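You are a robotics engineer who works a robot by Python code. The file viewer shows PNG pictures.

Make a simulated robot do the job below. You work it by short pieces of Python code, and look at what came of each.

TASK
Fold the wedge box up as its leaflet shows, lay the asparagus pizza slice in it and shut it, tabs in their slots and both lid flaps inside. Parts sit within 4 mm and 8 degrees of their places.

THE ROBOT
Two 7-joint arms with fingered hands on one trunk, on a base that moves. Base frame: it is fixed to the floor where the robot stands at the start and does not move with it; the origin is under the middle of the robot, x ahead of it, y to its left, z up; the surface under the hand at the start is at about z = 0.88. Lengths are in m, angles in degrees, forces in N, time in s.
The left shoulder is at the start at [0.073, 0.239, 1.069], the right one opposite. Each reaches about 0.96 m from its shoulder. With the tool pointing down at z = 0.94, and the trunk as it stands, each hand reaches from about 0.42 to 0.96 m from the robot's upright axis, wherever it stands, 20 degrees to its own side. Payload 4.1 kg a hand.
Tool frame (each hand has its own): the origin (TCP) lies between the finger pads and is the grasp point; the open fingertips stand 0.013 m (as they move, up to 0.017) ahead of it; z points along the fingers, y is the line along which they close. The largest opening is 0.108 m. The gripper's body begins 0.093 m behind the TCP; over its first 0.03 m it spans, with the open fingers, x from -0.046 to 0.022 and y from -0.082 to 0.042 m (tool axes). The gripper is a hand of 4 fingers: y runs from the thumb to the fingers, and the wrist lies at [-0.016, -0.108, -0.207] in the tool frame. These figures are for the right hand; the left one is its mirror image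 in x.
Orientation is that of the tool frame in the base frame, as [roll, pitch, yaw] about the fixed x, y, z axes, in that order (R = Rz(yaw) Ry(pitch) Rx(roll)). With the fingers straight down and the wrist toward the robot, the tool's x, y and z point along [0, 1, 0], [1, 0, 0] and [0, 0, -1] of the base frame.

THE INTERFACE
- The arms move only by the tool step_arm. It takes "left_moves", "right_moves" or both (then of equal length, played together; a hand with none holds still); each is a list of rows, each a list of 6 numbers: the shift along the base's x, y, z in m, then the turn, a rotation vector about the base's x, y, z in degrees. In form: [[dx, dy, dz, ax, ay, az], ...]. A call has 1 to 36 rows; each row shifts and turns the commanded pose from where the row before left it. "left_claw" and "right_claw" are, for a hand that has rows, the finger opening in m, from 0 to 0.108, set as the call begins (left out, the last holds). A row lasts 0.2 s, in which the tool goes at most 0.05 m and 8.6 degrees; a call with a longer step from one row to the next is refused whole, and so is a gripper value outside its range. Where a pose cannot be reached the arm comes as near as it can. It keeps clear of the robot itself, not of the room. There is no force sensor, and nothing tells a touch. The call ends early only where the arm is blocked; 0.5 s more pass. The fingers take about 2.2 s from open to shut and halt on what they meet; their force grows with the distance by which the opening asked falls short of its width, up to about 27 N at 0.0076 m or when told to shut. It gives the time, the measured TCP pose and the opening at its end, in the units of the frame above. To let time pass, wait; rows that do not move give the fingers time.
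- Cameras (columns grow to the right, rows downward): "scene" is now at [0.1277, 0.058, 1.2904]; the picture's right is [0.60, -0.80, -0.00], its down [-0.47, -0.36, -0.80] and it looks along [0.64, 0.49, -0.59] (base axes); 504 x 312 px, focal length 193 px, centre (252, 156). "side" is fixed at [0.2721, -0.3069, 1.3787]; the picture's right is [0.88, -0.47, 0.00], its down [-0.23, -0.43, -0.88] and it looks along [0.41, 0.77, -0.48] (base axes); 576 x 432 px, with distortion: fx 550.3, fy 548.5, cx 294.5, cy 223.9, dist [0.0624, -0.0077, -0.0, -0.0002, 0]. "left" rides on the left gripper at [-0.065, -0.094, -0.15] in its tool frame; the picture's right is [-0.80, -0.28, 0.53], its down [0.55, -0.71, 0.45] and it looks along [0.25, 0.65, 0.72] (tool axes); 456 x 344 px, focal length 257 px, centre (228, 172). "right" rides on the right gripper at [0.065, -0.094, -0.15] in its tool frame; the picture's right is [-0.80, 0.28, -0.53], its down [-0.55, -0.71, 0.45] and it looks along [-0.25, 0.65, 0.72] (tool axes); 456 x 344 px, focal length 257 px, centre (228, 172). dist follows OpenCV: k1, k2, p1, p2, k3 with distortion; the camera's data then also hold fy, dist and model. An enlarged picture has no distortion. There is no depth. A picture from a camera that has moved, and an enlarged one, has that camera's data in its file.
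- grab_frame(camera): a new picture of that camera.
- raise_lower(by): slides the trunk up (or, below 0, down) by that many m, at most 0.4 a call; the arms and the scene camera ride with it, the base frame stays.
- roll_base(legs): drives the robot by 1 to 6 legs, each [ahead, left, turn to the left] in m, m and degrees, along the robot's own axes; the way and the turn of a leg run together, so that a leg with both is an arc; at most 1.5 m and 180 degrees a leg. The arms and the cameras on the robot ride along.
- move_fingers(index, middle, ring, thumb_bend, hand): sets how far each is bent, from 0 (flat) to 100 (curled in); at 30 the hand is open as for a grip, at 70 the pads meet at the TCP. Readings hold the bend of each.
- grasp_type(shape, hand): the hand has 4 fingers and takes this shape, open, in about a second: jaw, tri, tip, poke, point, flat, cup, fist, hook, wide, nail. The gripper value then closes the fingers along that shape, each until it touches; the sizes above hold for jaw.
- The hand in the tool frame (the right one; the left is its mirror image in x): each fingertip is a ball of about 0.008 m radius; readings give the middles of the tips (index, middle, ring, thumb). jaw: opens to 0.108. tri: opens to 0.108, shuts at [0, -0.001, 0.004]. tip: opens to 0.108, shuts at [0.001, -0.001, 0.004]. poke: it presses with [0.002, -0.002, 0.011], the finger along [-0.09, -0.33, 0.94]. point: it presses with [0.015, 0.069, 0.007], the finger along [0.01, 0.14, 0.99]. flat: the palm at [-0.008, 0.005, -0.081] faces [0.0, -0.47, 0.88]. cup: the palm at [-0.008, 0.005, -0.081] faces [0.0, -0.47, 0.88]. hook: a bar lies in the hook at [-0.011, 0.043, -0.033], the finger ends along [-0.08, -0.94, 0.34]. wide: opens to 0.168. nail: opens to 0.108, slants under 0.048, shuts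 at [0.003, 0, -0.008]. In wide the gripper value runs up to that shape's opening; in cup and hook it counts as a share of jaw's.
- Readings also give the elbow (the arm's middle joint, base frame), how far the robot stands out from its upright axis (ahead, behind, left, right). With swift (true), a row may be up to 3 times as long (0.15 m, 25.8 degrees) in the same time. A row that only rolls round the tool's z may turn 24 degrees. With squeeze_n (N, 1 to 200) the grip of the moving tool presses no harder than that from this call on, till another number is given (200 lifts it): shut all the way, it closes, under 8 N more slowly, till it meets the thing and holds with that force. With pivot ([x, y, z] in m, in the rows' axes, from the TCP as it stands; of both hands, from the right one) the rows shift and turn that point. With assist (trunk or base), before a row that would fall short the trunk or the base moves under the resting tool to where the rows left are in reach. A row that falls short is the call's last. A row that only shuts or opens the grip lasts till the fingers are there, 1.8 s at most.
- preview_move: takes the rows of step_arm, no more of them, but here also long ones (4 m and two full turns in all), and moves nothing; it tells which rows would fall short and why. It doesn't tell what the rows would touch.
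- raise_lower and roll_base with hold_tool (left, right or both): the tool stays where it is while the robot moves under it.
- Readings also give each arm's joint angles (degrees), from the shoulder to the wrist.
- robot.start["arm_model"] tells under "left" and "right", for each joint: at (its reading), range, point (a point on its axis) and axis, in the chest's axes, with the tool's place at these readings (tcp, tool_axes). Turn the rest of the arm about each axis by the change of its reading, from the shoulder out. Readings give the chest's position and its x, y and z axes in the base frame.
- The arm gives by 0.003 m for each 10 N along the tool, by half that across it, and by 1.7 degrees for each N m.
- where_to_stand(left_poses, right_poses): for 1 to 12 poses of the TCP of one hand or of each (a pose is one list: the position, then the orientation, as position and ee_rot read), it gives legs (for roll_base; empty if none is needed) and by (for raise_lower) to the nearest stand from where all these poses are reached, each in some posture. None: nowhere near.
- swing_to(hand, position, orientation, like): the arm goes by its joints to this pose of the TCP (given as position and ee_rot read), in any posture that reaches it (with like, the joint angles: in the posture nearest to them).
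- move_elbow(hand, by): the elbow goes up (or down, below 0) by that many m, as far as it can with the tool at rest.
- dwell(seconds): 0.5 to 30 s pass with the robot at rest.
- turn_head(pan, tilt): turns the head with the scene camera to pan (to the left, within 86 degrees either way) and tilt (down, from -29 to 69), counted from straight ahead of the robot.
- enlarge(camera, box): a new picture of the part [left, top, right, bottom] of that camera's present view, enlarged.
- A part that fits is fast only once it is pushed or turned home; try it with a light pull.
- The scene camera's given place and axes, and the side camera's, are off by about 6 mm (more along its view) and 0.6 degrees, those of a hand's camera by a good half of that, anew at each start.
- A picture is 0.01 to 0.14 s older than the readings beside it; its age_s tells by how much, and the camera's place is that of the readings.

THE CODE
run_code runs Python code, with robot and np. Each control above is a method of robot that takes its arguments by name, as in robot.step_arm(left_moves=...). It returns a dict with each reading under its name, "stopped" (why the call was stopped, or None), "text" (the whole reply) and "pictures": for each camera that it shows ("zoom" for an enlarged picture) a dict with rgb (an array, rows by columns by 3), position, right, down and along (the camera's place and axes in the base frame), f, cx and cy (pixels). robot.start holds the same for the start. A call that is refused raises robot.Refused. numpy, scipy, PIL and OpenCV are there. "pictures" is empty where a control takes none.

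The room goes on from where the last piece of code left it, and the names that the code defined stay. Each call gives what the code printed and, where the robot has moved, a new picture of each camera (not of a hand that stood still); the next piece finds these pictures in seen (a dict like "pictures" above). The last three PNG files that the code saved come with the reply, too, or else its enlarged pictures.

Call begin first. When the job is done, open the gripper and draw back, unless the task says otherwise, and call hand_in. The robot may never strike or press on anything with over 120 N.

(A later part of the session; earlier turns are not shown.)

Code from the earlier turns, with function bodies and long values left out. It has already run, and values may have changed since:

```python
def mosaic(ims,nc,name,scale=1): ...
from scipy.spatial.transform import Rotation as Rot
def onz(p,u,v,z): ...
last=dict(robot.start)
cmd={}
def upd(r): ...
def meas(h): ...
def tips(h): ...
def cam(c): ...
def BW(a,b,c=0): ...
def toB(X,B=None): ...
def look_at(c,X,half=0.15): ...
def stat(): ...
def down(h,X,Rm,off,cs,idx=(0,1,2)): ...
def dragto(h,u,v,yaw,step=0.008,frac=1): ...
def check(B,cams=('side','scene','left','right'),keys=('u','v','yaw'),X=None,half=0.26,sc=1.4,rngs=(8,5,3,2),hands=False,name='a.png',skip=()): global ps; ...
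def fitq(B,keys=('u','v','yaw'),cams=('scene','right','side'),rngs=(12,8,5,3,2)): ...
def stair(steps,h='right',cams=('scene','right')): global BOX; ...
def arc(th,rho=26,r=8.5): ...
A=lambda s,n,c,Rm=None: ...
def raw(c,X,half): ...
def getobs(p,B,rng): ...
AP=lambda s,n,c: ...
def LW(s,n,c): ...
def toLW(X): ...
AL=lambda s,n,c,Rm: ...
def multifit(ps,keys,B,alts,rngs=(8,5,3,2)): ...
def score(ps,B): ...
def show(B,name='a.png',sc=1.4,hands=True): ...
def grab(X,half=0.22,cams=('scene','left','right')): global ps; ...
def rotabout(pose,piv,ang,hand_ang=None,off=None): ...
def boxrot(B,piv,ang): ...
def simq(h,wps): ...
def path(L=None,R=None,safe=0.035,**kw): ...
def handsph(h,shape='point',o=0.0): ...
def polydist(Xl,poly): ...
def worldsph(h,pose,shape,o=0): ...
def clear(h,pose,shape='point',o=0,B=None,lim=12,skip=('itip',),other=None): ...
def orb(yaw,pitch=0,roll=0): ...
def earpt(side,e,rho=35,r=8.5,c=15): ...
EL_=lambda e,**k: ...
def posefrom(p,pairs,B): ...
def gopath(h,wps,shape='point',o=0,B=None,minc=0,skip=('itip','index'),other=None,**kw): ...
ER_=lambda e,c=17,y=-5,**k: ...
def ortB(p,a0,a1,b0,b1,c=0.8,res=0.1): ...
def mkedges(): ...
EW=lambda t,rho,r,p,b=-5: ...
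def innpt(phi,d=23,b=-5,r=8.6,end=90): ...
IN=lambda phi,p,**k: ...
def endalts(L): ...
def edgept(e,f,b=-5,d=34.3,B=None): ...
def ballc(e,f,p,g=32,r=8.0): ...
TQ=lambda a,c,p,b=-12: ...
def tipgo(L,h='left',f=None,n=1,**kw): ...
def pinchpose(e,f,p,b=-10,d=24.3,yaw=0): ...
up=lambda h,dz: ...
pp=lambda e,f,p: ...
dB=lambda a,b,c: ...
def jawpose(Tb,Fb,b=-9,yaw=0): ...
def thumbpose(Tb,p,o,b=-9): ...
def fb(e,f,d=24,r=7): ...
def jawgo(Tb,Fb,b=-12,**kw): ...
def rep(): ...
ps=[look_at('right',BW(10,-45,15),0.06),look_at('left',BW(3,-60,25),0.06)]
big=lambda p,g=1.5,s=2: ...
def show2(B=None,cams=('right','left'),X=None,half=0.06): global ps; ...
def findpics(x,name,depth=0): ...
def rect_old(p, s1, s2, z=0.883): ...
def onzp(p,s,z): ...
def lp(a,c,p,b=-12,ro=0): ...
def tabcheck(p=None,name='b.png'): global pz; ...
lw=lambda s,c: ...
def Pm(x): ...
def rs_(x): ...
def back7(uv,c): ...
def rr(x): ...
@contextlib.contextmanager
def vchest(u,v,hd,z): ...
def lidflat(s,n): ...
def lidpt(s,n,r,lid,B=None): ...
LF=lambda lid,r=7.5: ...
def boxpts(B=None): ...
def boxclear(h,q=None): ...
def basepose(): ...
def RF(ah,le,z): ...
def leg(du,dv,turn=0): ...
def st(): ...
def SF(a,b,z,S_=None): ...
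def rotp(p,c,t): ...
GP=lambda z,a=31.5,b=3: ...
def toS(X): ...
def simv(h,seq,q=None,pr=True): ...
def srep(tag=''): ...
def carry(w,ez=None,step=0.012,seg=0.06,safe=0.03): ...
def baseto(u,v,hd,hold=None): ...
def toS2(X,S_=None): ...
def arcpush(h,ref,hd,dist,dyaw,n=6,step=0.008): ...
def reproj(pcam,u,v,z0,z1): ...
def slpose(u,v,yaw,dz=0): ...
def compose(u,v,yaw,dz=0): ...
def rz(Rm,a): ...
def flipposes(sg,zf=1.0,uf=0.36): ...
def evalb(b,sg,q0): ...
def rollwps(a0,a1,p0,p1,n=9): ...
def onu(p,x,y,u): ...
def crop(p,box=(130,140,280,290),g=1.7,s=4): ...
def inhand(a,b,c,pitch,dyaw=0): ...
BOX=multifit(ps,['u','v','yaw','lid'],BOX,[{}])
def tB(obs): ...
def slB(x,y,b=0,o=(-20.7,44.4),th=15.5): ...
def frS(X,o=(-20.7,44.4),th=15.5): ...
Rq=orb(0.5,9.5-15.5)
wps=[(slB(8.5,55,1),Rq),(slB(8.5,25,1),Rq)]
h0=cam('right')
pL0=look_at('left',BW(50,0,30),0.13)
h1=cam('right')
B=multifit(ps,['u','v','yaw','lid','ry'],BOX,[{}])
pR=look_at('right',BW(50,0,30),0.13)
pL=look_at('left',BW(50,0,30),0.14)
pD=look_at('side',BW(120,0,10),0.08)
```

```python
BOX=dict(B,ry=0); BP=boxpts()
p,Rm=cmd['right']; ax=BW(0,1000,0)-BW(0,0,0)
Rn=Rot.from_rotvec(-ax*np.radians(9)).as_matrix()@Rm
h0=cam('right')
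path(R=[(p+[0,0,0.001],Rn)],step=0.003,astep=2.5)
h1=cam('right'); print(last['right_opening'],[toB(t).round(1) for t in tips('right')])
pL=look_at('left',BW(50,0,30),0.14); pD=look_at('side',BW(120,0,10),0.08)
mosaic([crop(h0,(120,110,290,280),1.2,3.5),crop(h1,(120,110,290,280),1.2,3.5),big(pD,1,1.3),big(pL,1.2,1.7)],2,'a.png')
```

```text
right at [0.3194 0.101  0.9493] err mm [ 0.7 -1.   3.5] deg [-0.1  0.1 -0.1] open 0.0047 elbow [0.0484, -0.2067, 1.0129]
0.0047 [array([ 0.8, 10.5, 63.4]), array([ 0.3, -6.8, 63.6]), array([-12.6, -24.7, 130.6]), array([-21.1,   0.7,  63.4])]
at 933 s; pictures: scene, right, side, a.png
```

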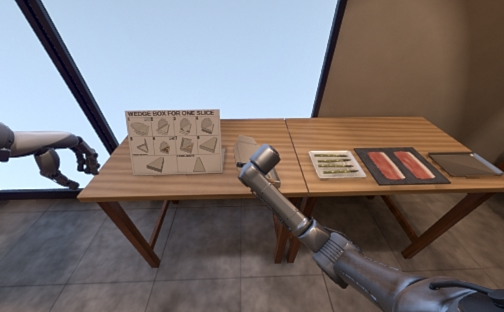

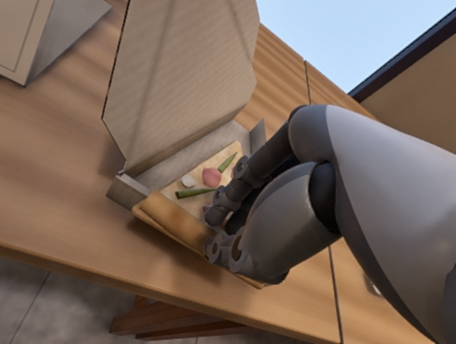

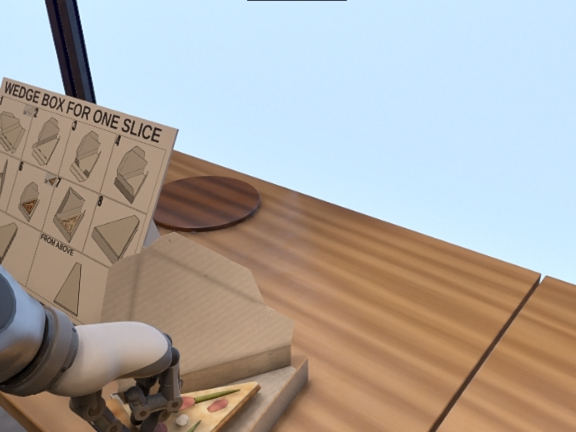

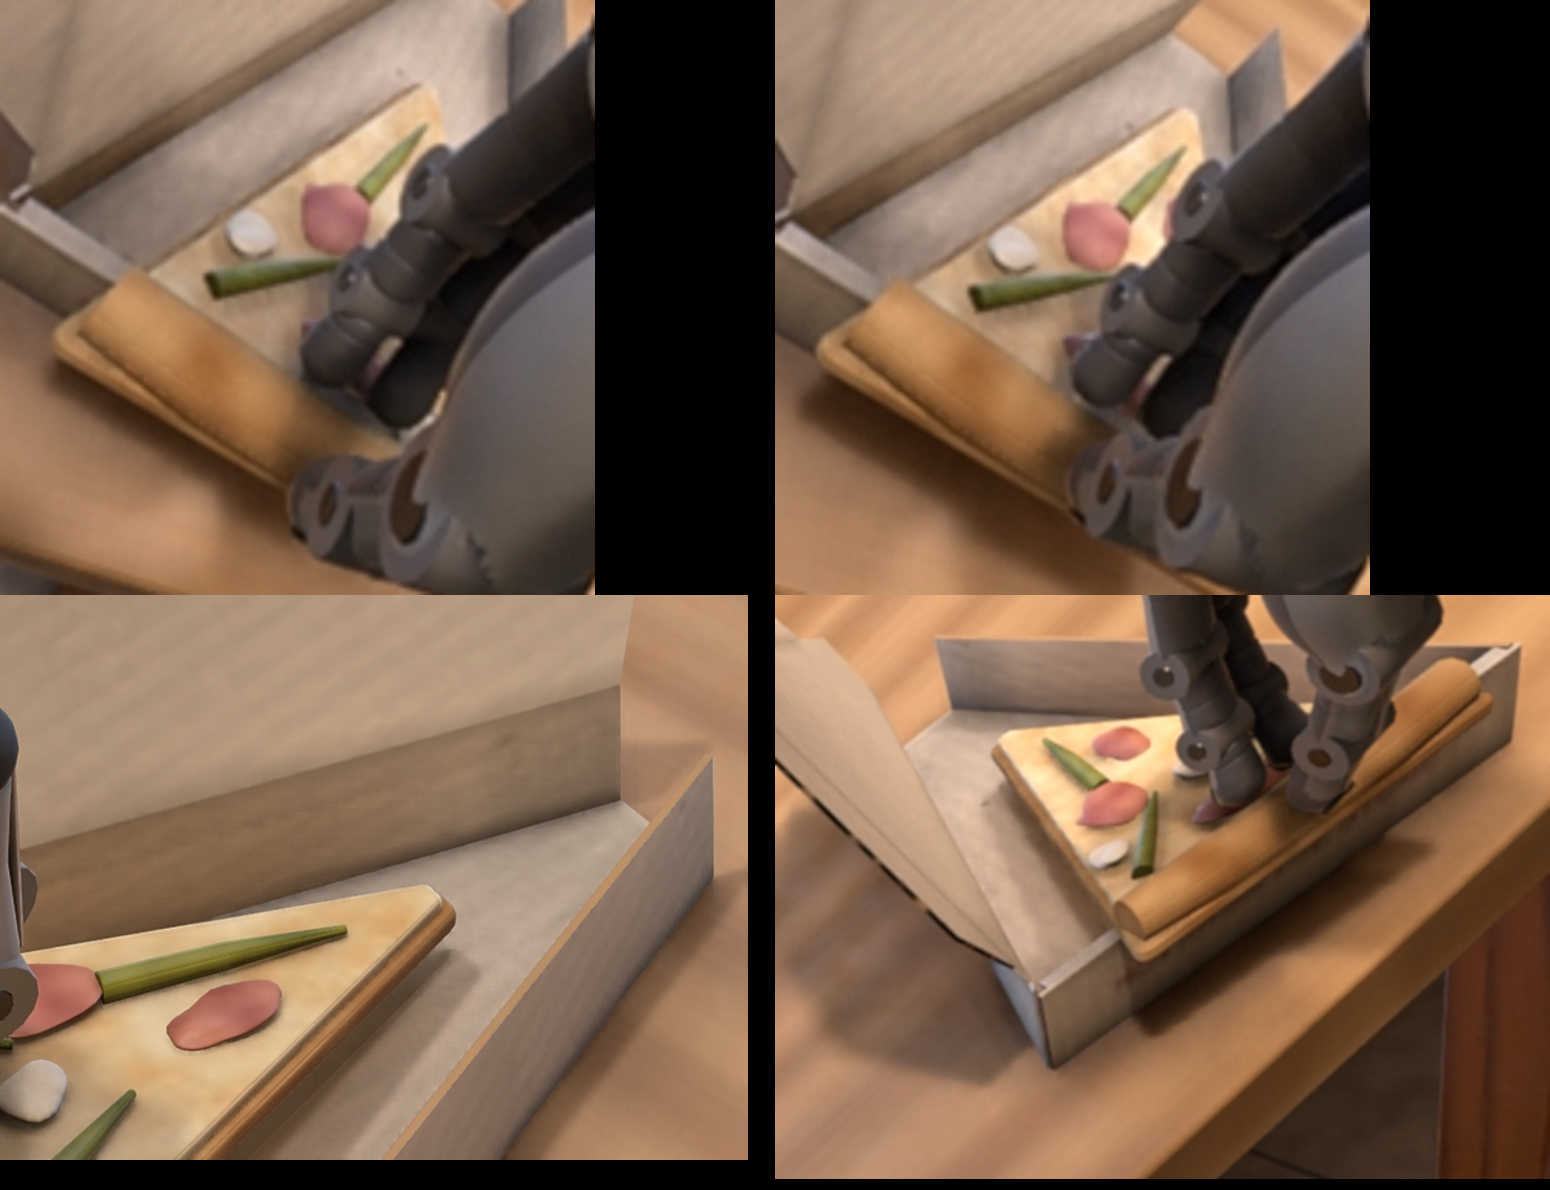

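```python
p,Rm=cmd['right']
path(R=[(p,Rot.from_rotvec(ax*np.radians(4)).as_matrix()@Rm)],astep=2)
upd(robot.step_arm(right_moves=[[0,0,0,0,0,0]],right_claw=0.034)); upd(robot.dwell(seconds=0.5))
path(R=[up('right',0.04),(BW(-10,-50,130),orb(0,5))],step=0.02)
grab(BW(80,10,20),0.2,cams=('side','left','right'))
BOX=multifit(ps,['u','v','yaw','lid'],BOX,[{}]); BP=boxpts()
pR=look_at('right',BW(50,0,30),0.13); pL=look_at('left',BW(50,0,30),0.14)
mosaic([big(pR,1,2),big(pL,1,2)],2,'a.png')
```

```text
right at [0.3197 0.1009 0.9485] err mm [ 1.  -1.1  2.7] deg [-0.1 -0.  -0.1] open 0.0018 elbow [0.0528, -0.2045, 1.0214]
right at [0.3253 0.0476 1.0146] err mm [ 1.  -1.4  2.4] deg [-0.4  0.1 -0.2] open 0.0342 elbow [0.061, -0.2319, 1.0189]
{'u': 0.3365, 'v': -0.03, 'yaw': -10.7, 'lid': -23.3} score 226.26
at 937 s; pictures: scene, right, side, a.png
```

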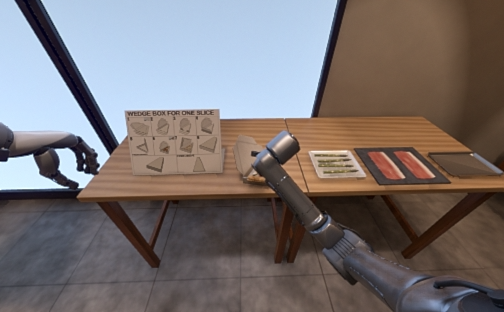

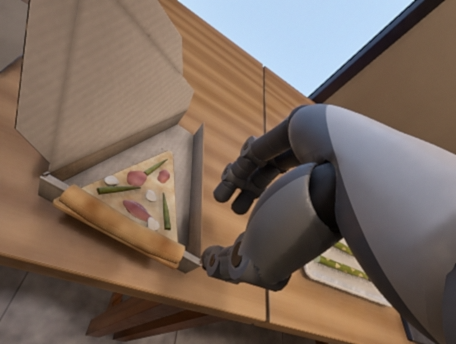

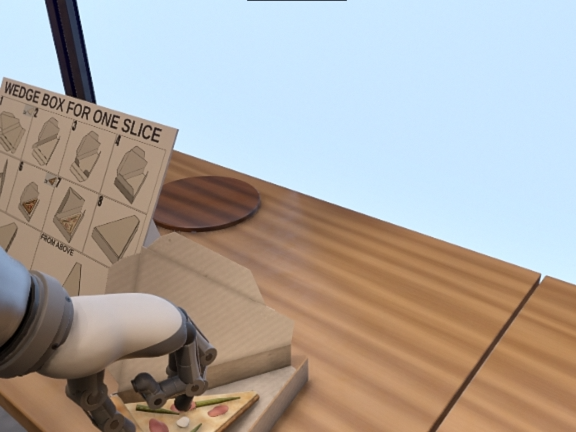

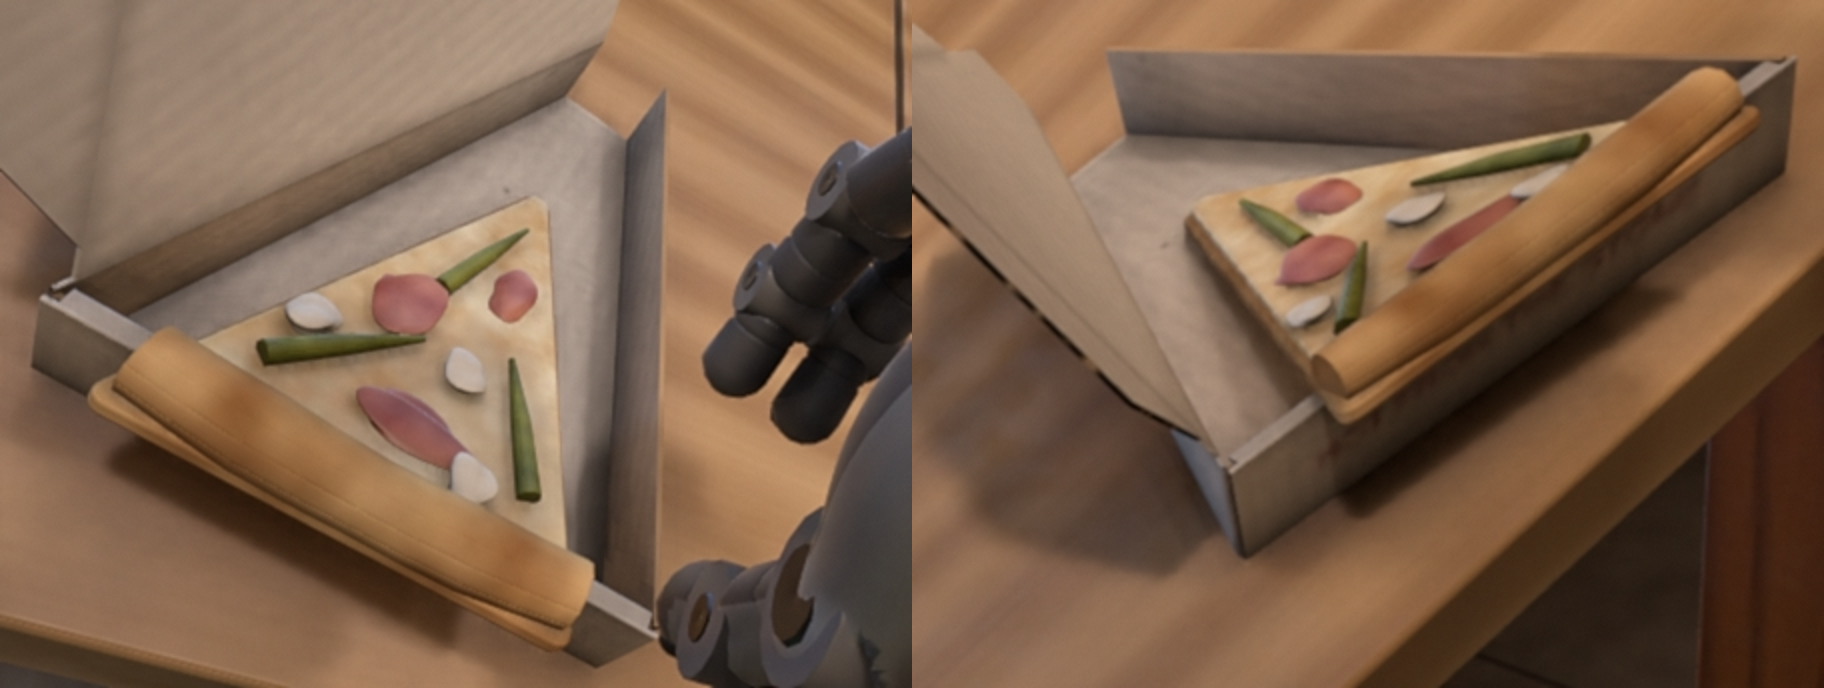

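```python
CL=tB([(pR,89/2,402/2),(pL,(1347-912)/2,418/2)])
CR=tB([(pR,562/2,643/2),(pL,(1758-912)/2,113/2)])
TP=tB([(pR,540/2,199/2),(pL,(1194-912)/2,206/2)])
m=(toB(CL)+toB(CR))/2; print(m)
def goto(h,pos,Rm,step=0.004,n=1,**kw):
    """go, then take out the standing error"""
    path(**{h[0].upper():[(pos,Rm)]},step=step,**kw)
    for i in range(n):
        e=meas(h)[0]-pos
        if np.linalg.norm(e)>0.0012: path(**{h[0].upper():[(cmd[h][0]-e,Rm)]},step=step,quiet=True)
    print('left over',((meas(h)[0]-pos)*1000).round(1))
o_=(m[0]-0.9,m[2]-3.4)
Rq=orb(1,28-15.5)
wps=[(slB(2,55,m[1]+1,o_),Rq),(slB(5,27,m[1]+1,o_),Rq)]
for w in wps+[(slB(7,12,m[1]+1,o_),Rq),(BW(50+8,0,24),orb(0,23))]: print(clear('right',w,'jaw',0.03,skip=(),lim=25))
path(R=wps,step=0.015,rclaw=0.032)
goto('right',slB(7,12.5,m[1]+1,o_),Rq,step=0.003)
print(last['right_opening'],[frS(t,o_).round(1) for t in tips('right')])
pR=look_at('right',BW(0,0,45),0.07); pL=look_at('left',BW(0,0,45),0.08)
mosaic([big(pR,1.2,2),big(pL,1.2,2)],2,'a.png')
```

```text
[-20.5  59.3  46.5] [1.1 1.1]
[-18.9 -58.2  49.1] [0.3 0.3]
[139.1   2.2   8.4] [0.7 0.7]
[-19.6901   0.5419  47.7942]
{}
{}
{'end': ('itip', 14), 'sp': ('itip', 12), 'inn': ('itip', 12)}
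{'floor': ('ttip', 4), 'wr': ('rtip', 21), 'end': ('thumb', 5), 'sp': ('thumb', 1), 'inn': ('thumb', 1), 'table': ('ttip', 6)}
right at [0.3144 0.1015 0.9518] err mm [ 1.3 -1.   0.5] deg [-0.3  0.1 -0.3] open 0.0305 elbow [0.0303, -0.2242, 0.9974]
right at [0.312  0.0997 0.9381] err mm [ 0.8 -2.3  1.3] deg [-0.3  0.1 -0.3] open 0.0305 elbow [0.0223, -0.2277, 0.9949]
left over [ 0.4  0.8 -0.2]
0.0305 [array([31.1, 12.2, 18.6]), array([30.3, -7. , 19.4]), array([-27. , -24.8,  61.5]), array([-12.3,   0.3,  -1.3])]
at 940 s; pictures: scene, right, side, a.png
```

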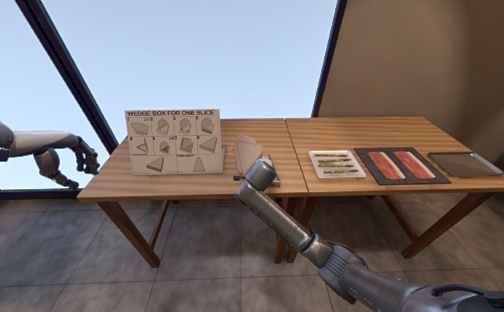

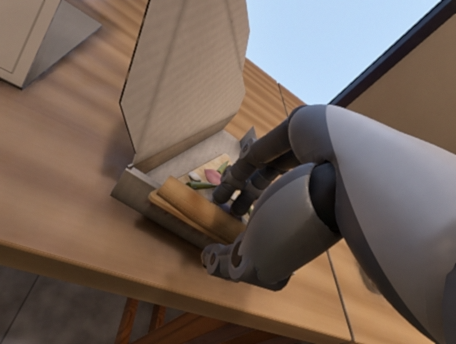

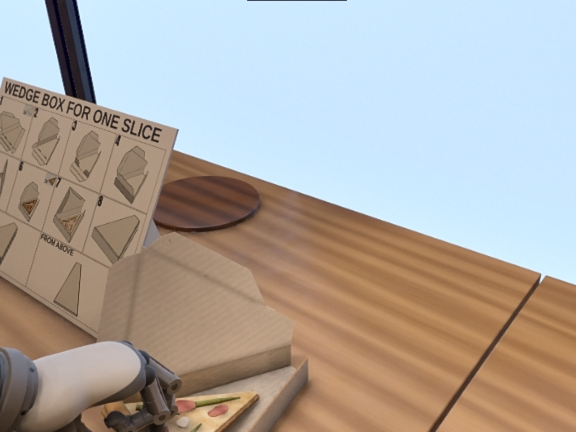

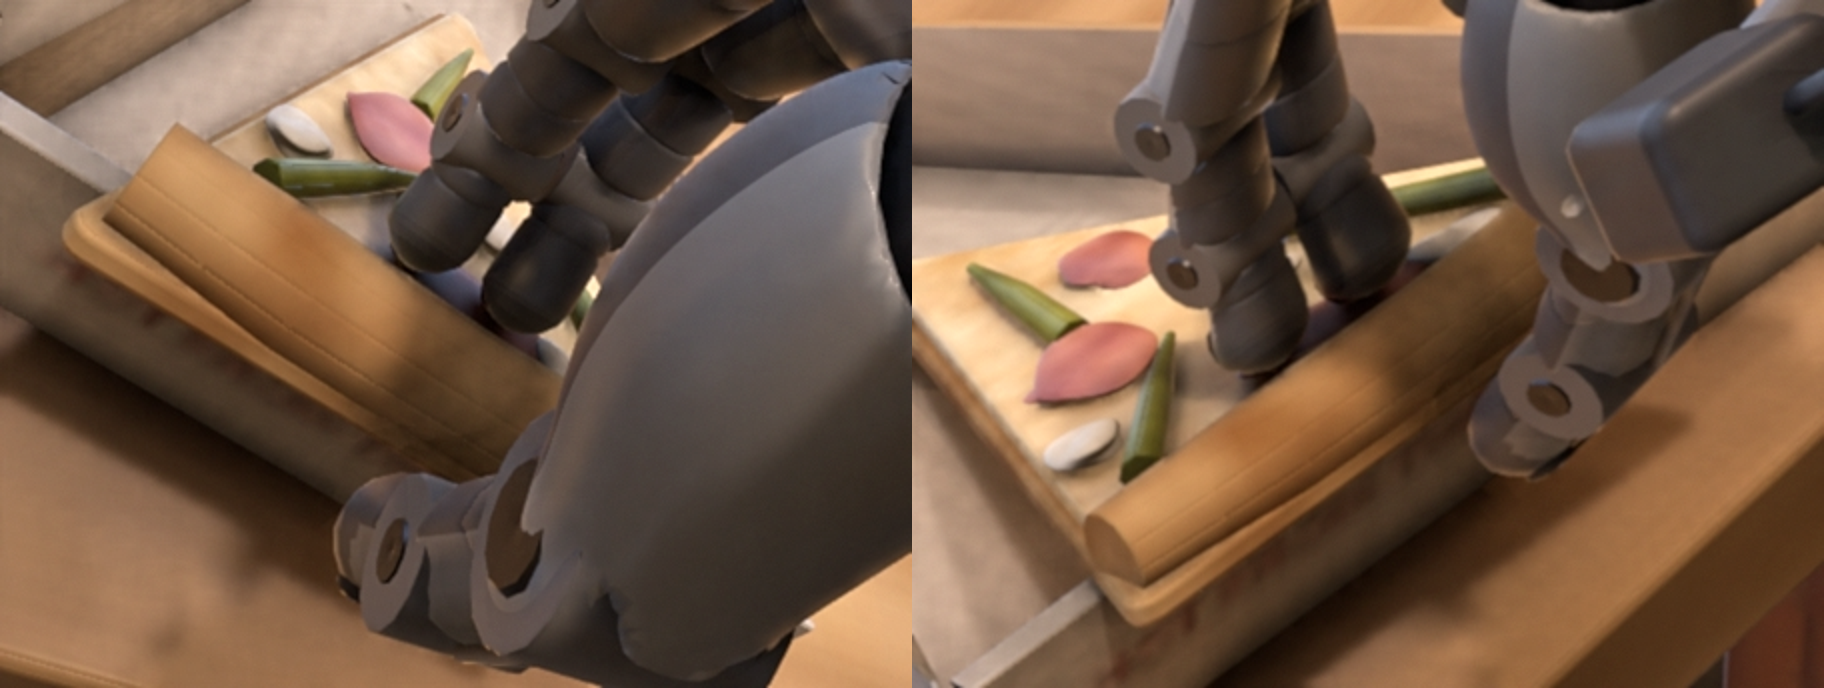

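```python
upd(robot.step_arm(right_moves=[[0,0,0,0,0,0]],right_claw=0.0,squeeze_n=12)); upd(robot.dwell(seconds=0.5))
print(last['right_opening'],[frS(t,o_).round(1) for t in tips('right')])
h0=cam('right'); pL0=look_at('left',BW(50,0,30),0.13)
p,Rm=cmd['right']; ax=BW(0,1000,0)-BW(0,0,0)
path(R=[(p+[0,0,0.005],Rot.from_rotvec(-ax*np.radians(3)).as_matrix()@Rm)],step=0.003)
print(last['right_opening'],[frS(t,o_).round(1) for t in tips('right')])
h1=cam('right'); pL=look_at('left',BW(50,0,30),0.13)
mosaic([crop(h0,(120,110,290,280),1.2,3.5),crop(h1,(120,110,290,280),1.2,3.5),big(pL0,1.2,1.7),big(pL,1.2,1.7)],2,'a.png')
```

```text
0.0195 [array([23.6, 12.1, 15.5]), array([23.9, -7.7, 16.9]), array([-30.2, -24.7,  71.7]), array([-6.8,  1.1,  1.7])]
right at [0.311  0.1025 0.9415] err mm [ 0.6 -1.9  1.1] deg [-0.5  0.4 -0.3] open 0.0195 elbow [0.0214, -0.2305, 0.9902]
0.0195 [array([21.5, 12. , 20.6]), array([21.7, -7.8, 22.1]), array([-33.5, -24.2,  75.9]), array([-7.3,  1.5,  5.1])]
at 943 s; pictures: scene, right, side, a.png
```

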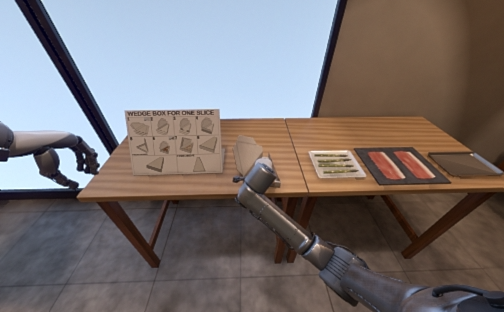

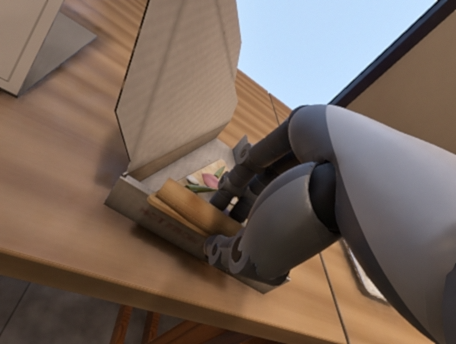

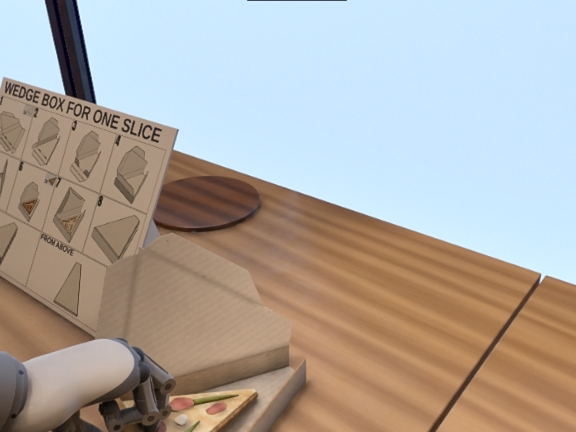

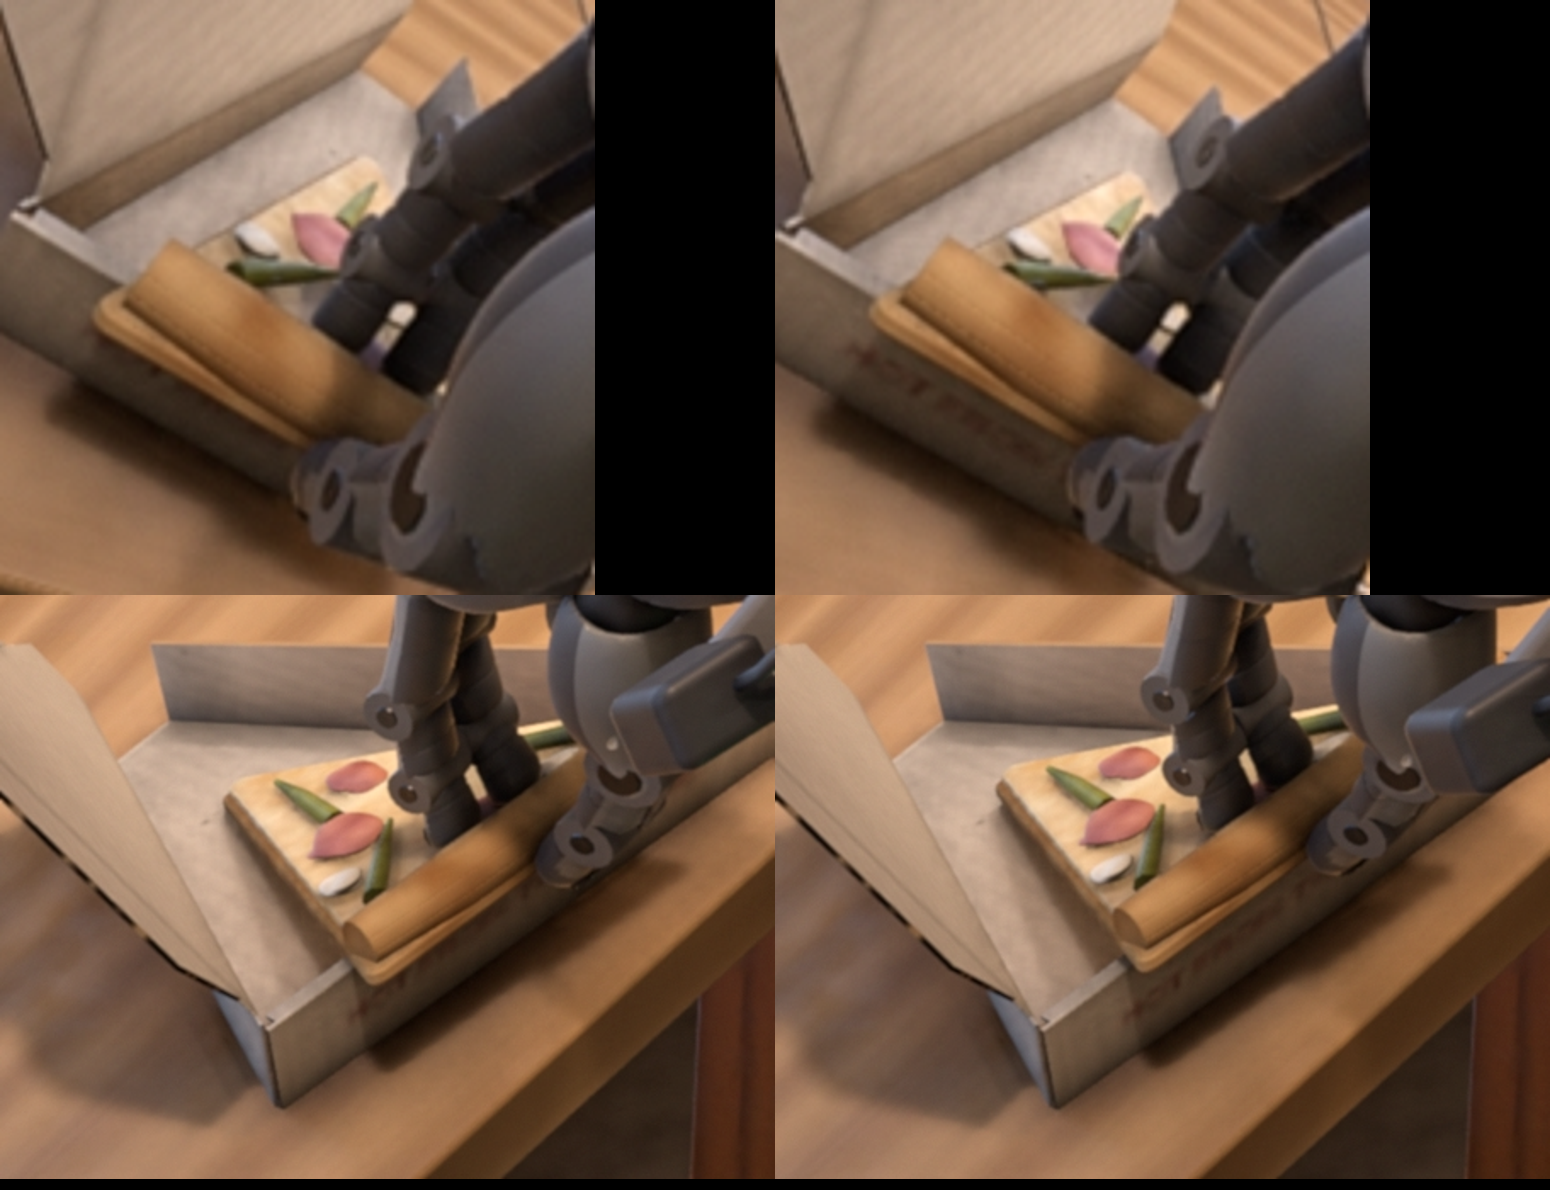

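```python
grab(BW(80,10,20),0.2,cams=('side','left'))
BOX=multifit(ps,['u','v','yaw','lid'],BOX,[{}]); BP=boxpts()
p,Rm=cmd['right']; a0=toB(meas('right')[0]); print(a0,[toB(t).round(1) for t in tips('right')])
Rn=Rot.from_rotvec(-ax*np.radians(2)).as_matrix()@Rm
path(R=[(p+dB(0,0,5),Rn),(p+dB(70,0,5),Rn)],step=0.008)
print(last['right_opening'],[toB(t).round(1) for t in tips('right')])
pR=look_at('right',BW(90,0,30),0.12); pL=look_at('left',BW(100,0,30),0.14); pD=look_at('side',BW(140,0,10),0.11)
mosaic([big(pR,1,2),big(pL,1,2),big(pD,1,1.5)],2,'a.png')
```

```text
{'u': 0.334, 'v': -0.034, 'yaw': -9.4, 'lid': -24.6} score 128.06
[-8.8274  6.5863 59.3   ] [array([ 7.6, 16.2, 58.5]), array([ 7.8, -3.6, 59.9]), array([-31.4, -19.2, 126.5]), array([-24.5,   6.4,  51.3])]
right at [0.3801 0.119  0.9464] err mm [ 1.6 -1.6  1. ] deg [-0.3 -0.2 -0.2] open 0.0185 elbow [0.0561, -0.2135, 1.0184]
0.0185 [array([78.6, 16.3, 64.2]), array([79.1, -1.9, 65.2]), array([ 36.7, -19.3, 130.3]), array([46.4,  5.8, 55. ])]
at 946 s; pictures: scene, right, side, a.png
```

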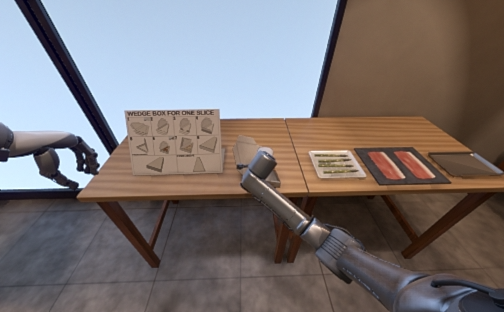

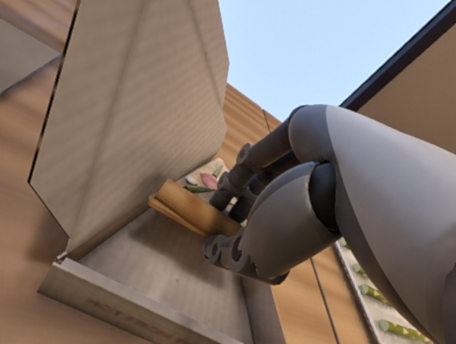

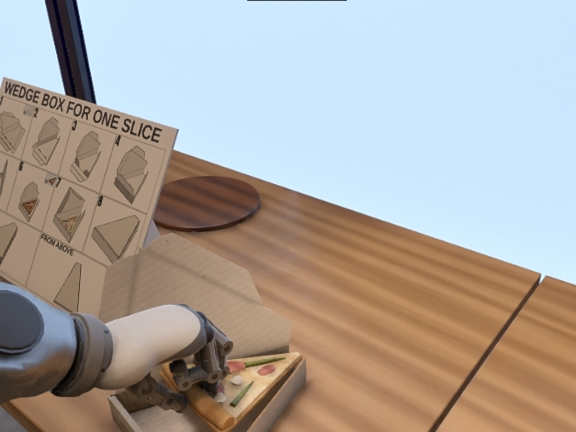

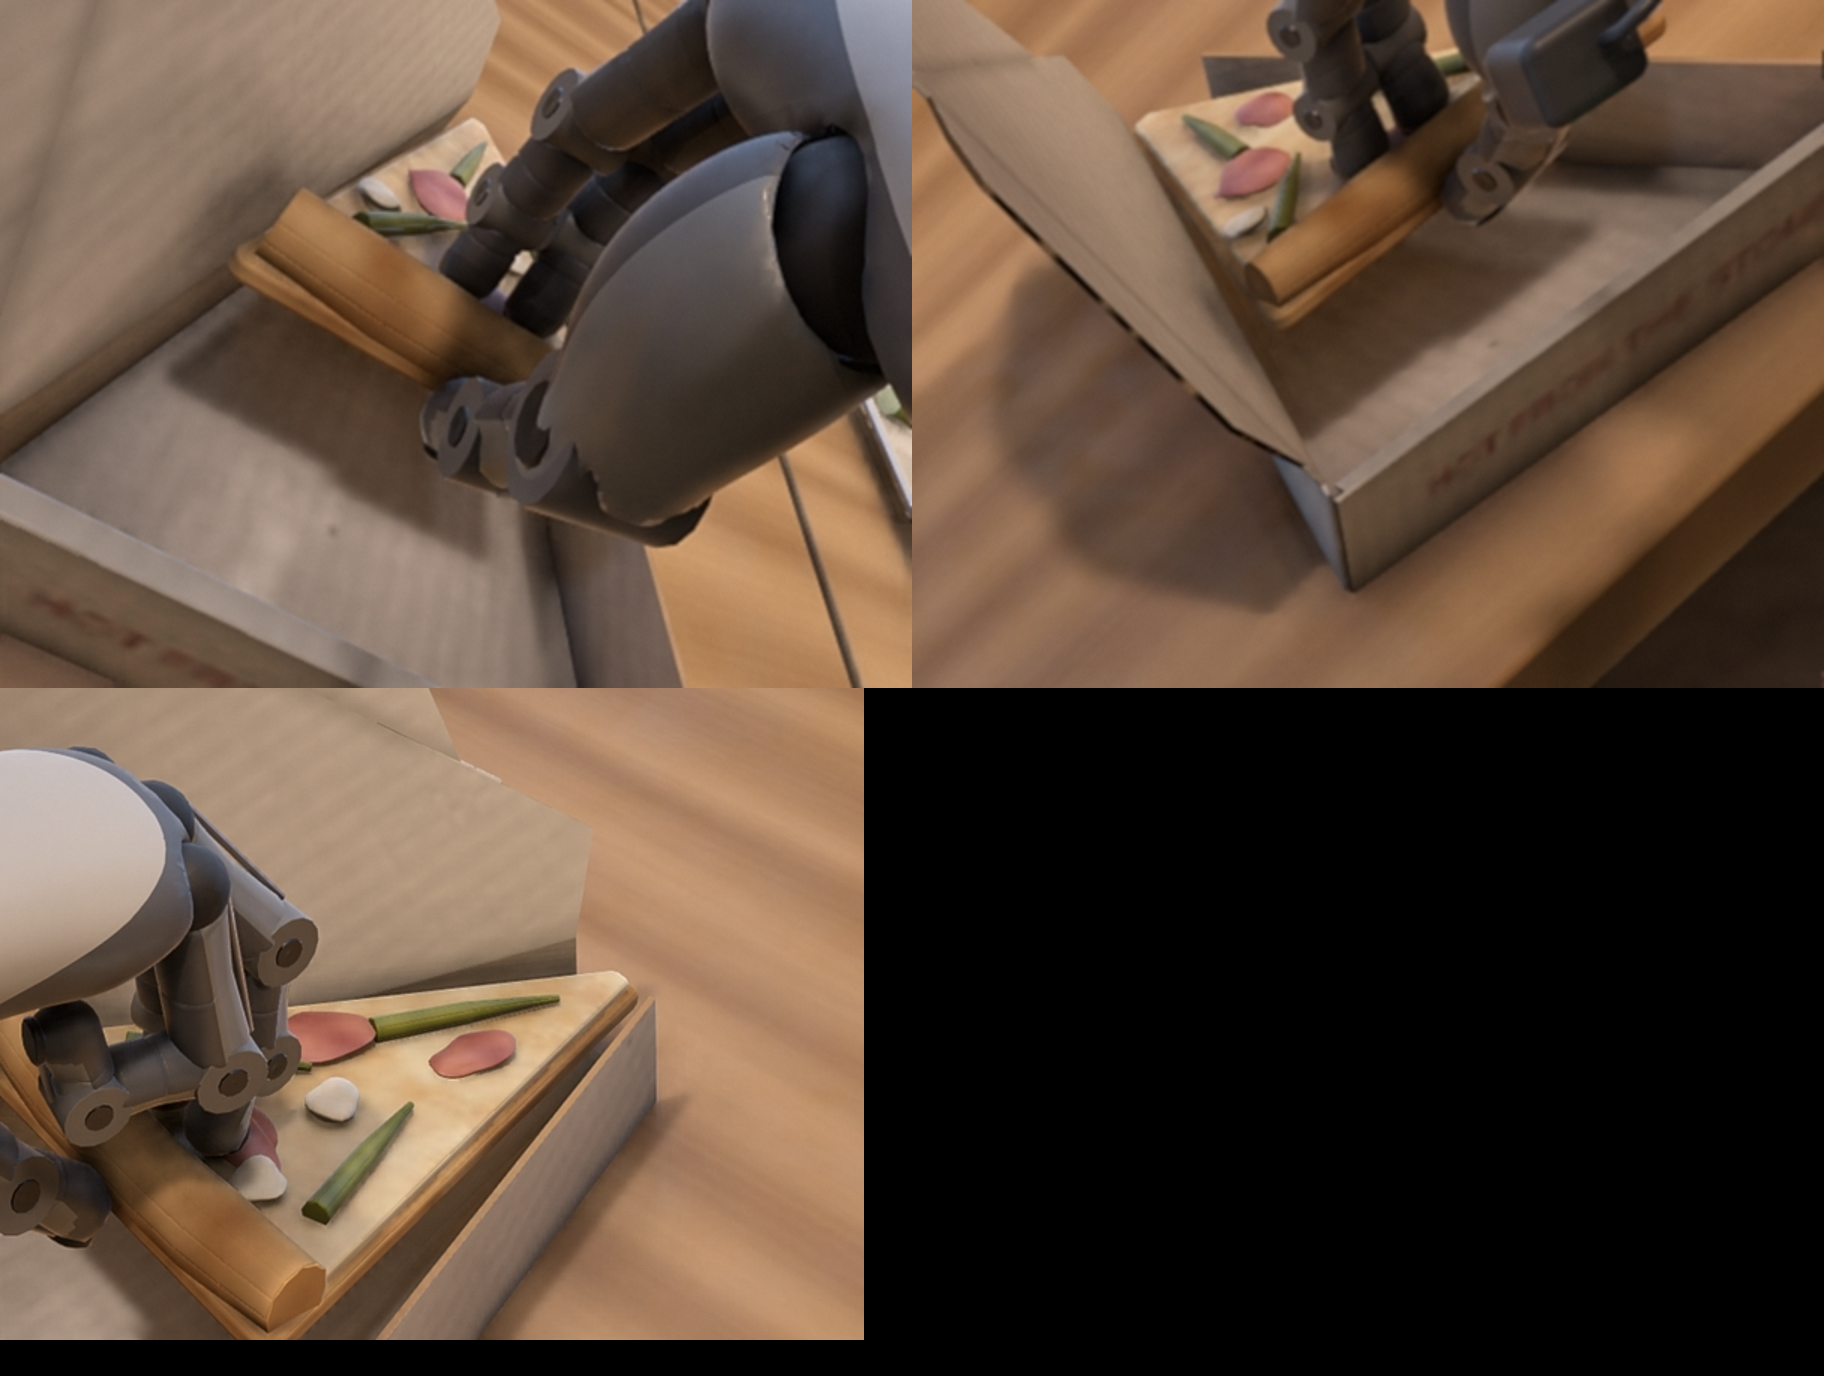

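```python
grab(BW(80,10,20),0.2,cams=('side','left','right'))
BOX=multifit(ps,['u','v','yaw','lid'],BOX,[{},{'yaw':-11,'v':-0.03}]); BP=boxpts()
CL=tB([(pR,232/2,268/2),(pL,(1280-912)/2,324/2)])
TP=tB([(pR,479/2,120/2),(pL,(1142-912)/2,122/2),(pD,620/1.5,(975-688)/1.5)])
print('wr tip top'); tB([(pL,(1203-912)/2,57/2),(pD,654/1.5,(997-688)/1.5)])
print('rear left wall top', toB(onz(pL,(1338-912)/2,492/2,0.8822+0.036)).round(1))
print([toB(t).round(1) for t in tips('right')])
show(BOX,sc=1.2,hands=False)
```

```text
{'u': 0.3336, 'v': -0.0318, 'yaw': -10.1, 'lid': -23.7} score 185.67
[51.9 61.5 53.8] [1.1 1.1]
[211.2   6.4  24.6] [0.4 0.3 0.1]
wr tip top
[204.7 -14.3  34.6] [0.3 0.3]
rear left wall top [ 3.  82.8 36. ]
[array([79.3, 15.2, 64.2]), array([80. , -3. , 65.2]), array([ 37.7, -20.9, 130.3]), array([47.1,  4.3, 55. ])]
at 946 s; pictures: a.png
```

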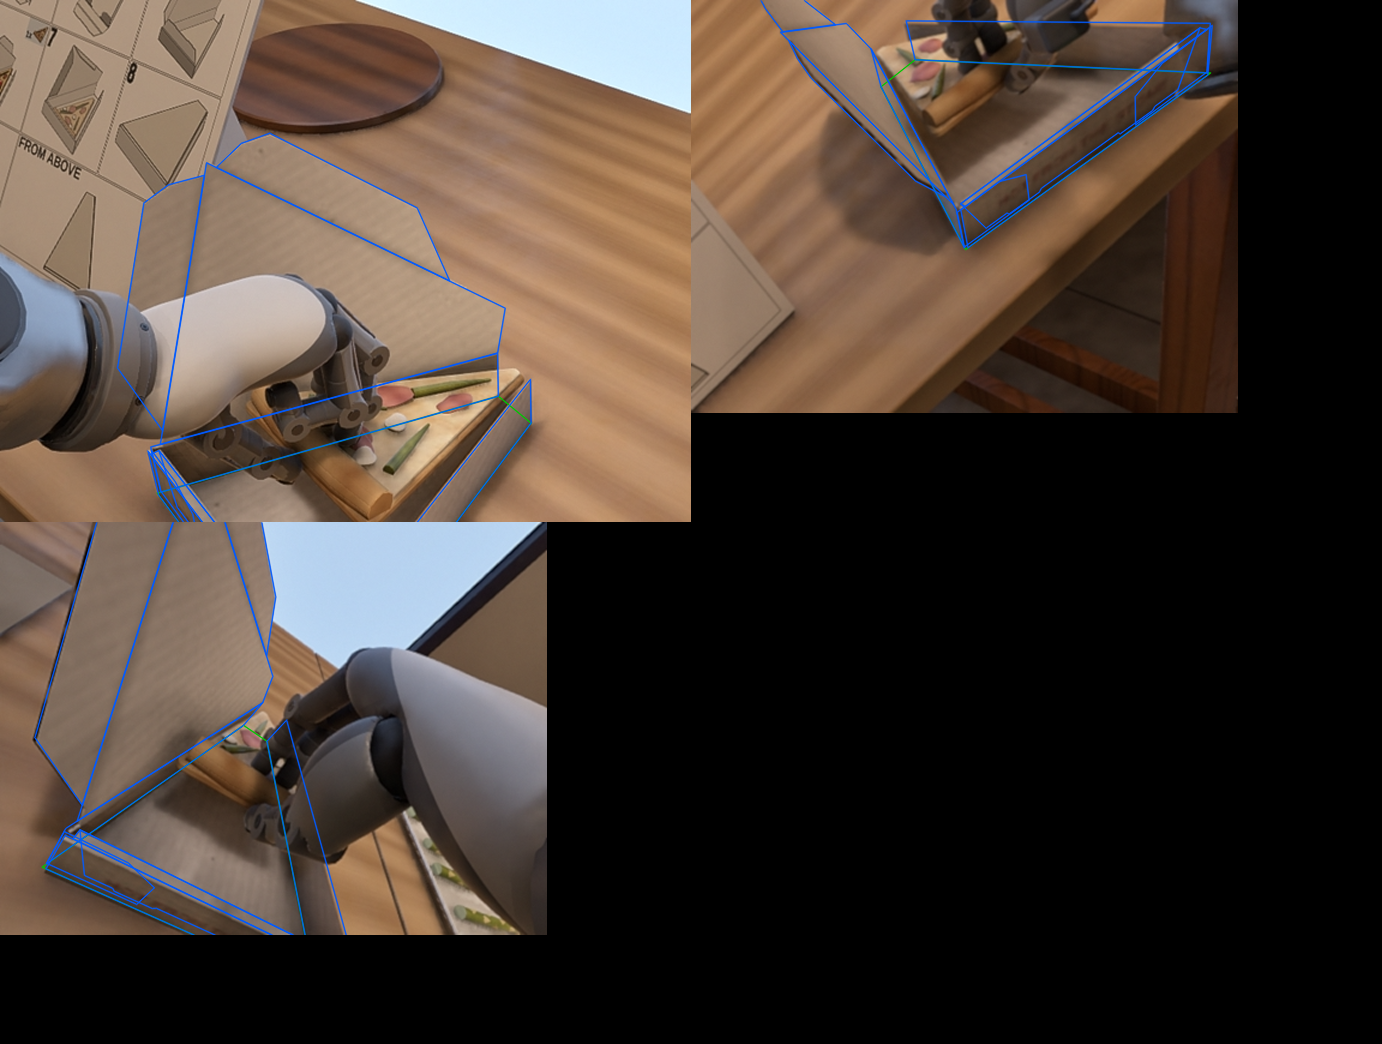

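```python
p,Rm=cmd['right']; print(toB(meas('right')[0]))
Rz_=Rot.from_euler('z',-1.5,degrees=True).as_matrix()
w1=(p+dB(-3,-2.5,-4),Rz_@Rm); Rn=Rot.from_rotvec(-ax*np.radians(6.5)).as_matrix()@Rz_@Rm
w2=(p+dB(-3,-2.5,-40),Rn)
print(clear('right',w2,'jaw',0.0185,skip=(),lim=25))
path(R=[w1,w2],step=0.005,astep=2)
print(last['right_opening'],[toB(t).round(1) for t in tips('right')])
pR=look_at('right',BW(90,0,20),0.12); pL=look_at('left',BW(100,0,20),0.14); pD=look_at('side',BW(140,0,10),0.11)
mosaic([big(pR,1,1.6),big(pL,1,1.6),big(pD,1,1.25)],2,'a.png')
```

```text
[62.971   5.3354 64.2   ]
{'floor': ('ttip', 5), 'end': ('thumb', 7), 'sp': ('thumb', 3), 'inn': ('thumb', 3), 'table': ('ttip', 7)}
right at [0.3782 0.1171 0.9073] err mm [ 2.  -0.4  1.9] deg [-0.3 -0.2 -0.3] open 0.0172 elbow [0.0394, -0.2263, 1.0041]
0.0172 [array([76.9, 13.1, 27.8]), array([77.3, -4.9, 28.1]), array([ 27.4, -21.4,  87.9]), array([44.6,  3.8, 15.9])]
at 948 s; pictures: scene, right, side, a.png
```

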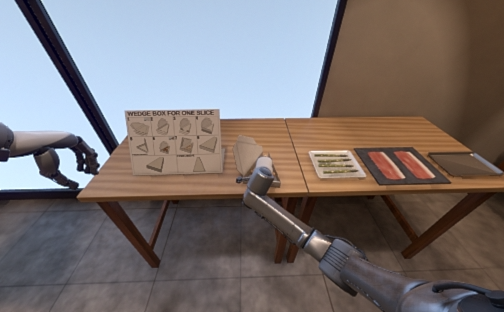

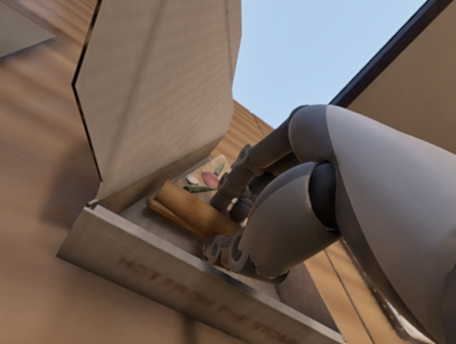

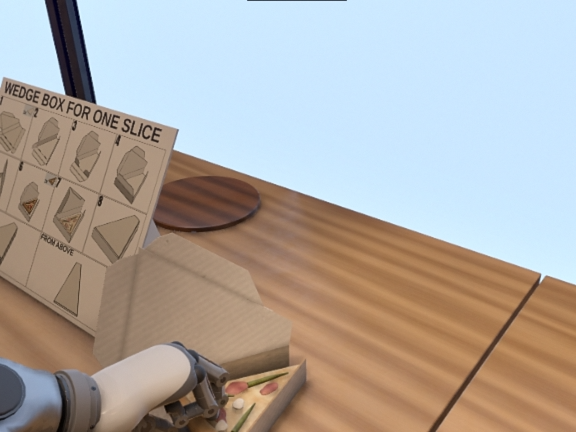

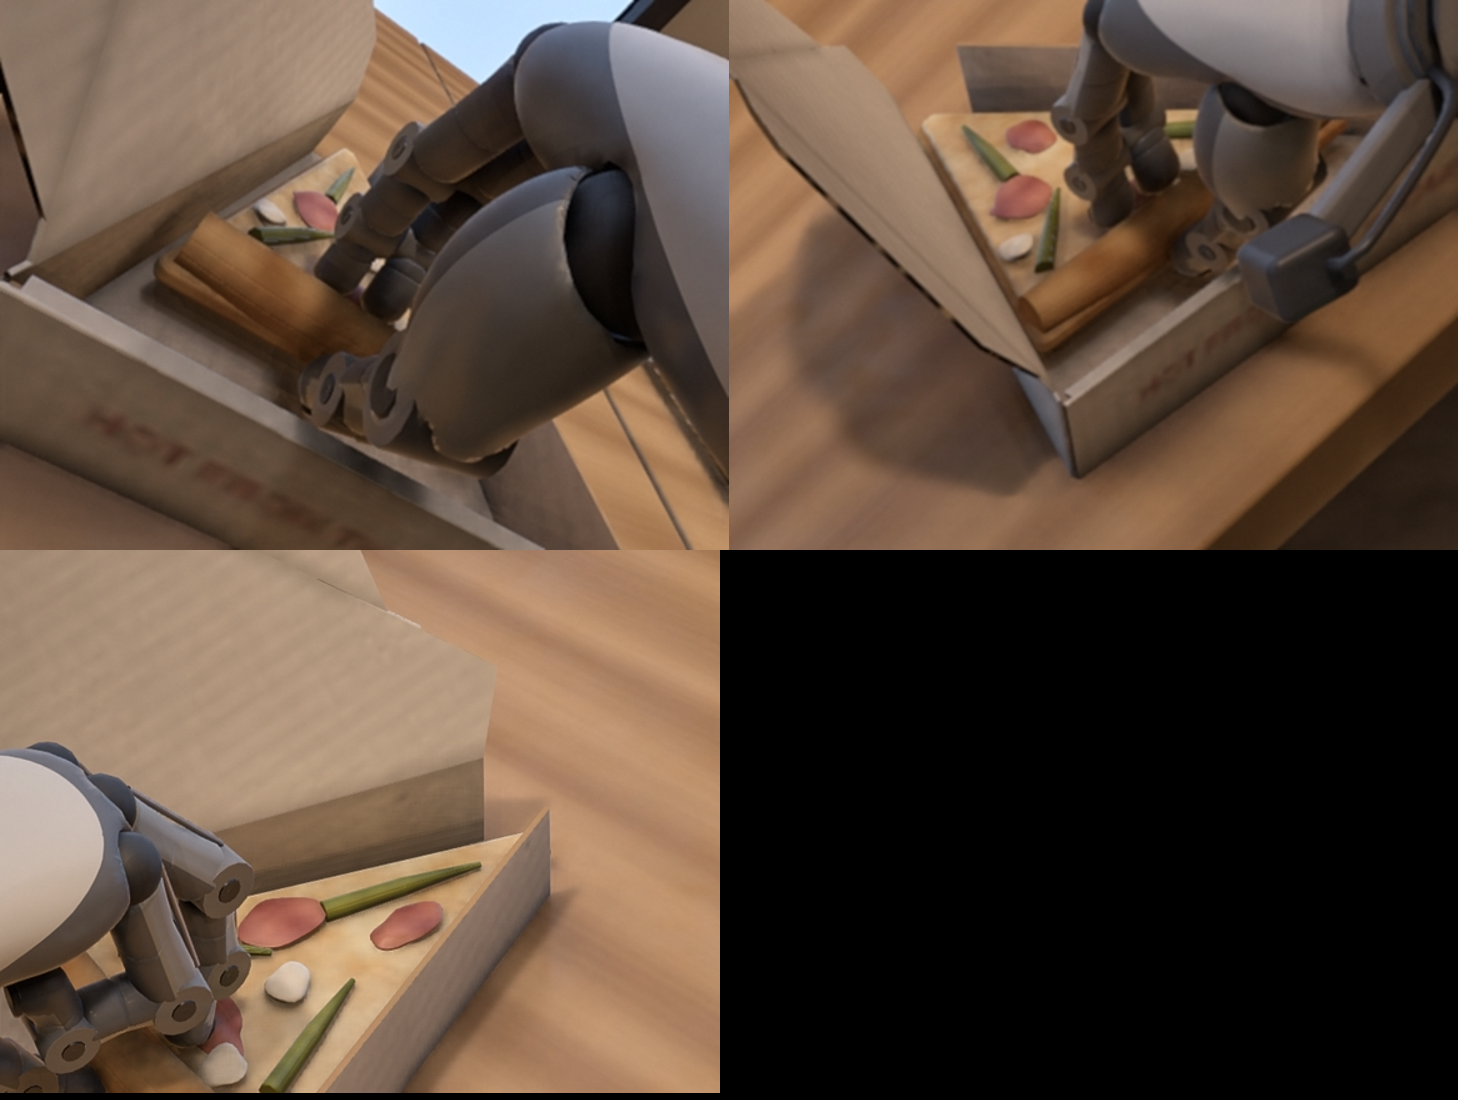

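```python
path(R=[up('right',-0.0035)],step=0.002)
upd(robot.step_arm(right_moves=[[0,0,0,0,0,0]],right_claw=0.029)); upd(robot.dwell(seconds=0.5))
print(last['right_opening'],[toB(t).round(1) for t in tips('right')])
p,Rm=cmd['right']
path(R=[(p+dB(-2,0,15),Rm),(p+dB(-2,0,50),Rm)],step=0.006)
path(R=[(BW(40,-50,130),orb(0,5))],step=0.02)
grab(BW(80,10,20),0.2,cams=('side','left','right'))
BOX=multifit(ps,['u','v','yaw','lid'],BOX,[{}]); BP=boxpts()
pR=look_at('right',BW(100,0,10),0.14); pL=look_at('left',BW(100,0,20),0.14)
mosaic([big(pR,1,2),big(pL,1,2)],2,'a.png')
```

```text
right at [0.3778 0.1172 0.9039] err mm [ 1.6 -0.3  2. ] deg [-0.2 -0.  -0.1] open 0.0172 elbow [0.0368, -0.2286, 1.0019]
0.0312 [array([82.1, 11.7, 27.3]), array([82.3, -5.6, 27.7]), array([ 27.7, -22. ,  86.7]), array([38.5,  2.2, 11.4])]
right at [0.3743 0.1139 0.9529] err mm [ 0.1 -3.1  1. ] deg [-0.2 -0.  -0.2] open 0.0265 elbow [0.0473, -0.2244, 1.014]
right at [0.3714 0.0598 1.0145] err mm [ 1.5 -0.2  2.3] deg [-0.1 -0.1 -0.1] open 0.0267 elbow [0.0877, -0.2252, 1.0356]
{'u': 0.3293, 'v': -0.0297, 'yaw': -10.4, 'lid': -22.8} score 237.0
at 955 s; pictures: scene, right, side, a.png
```

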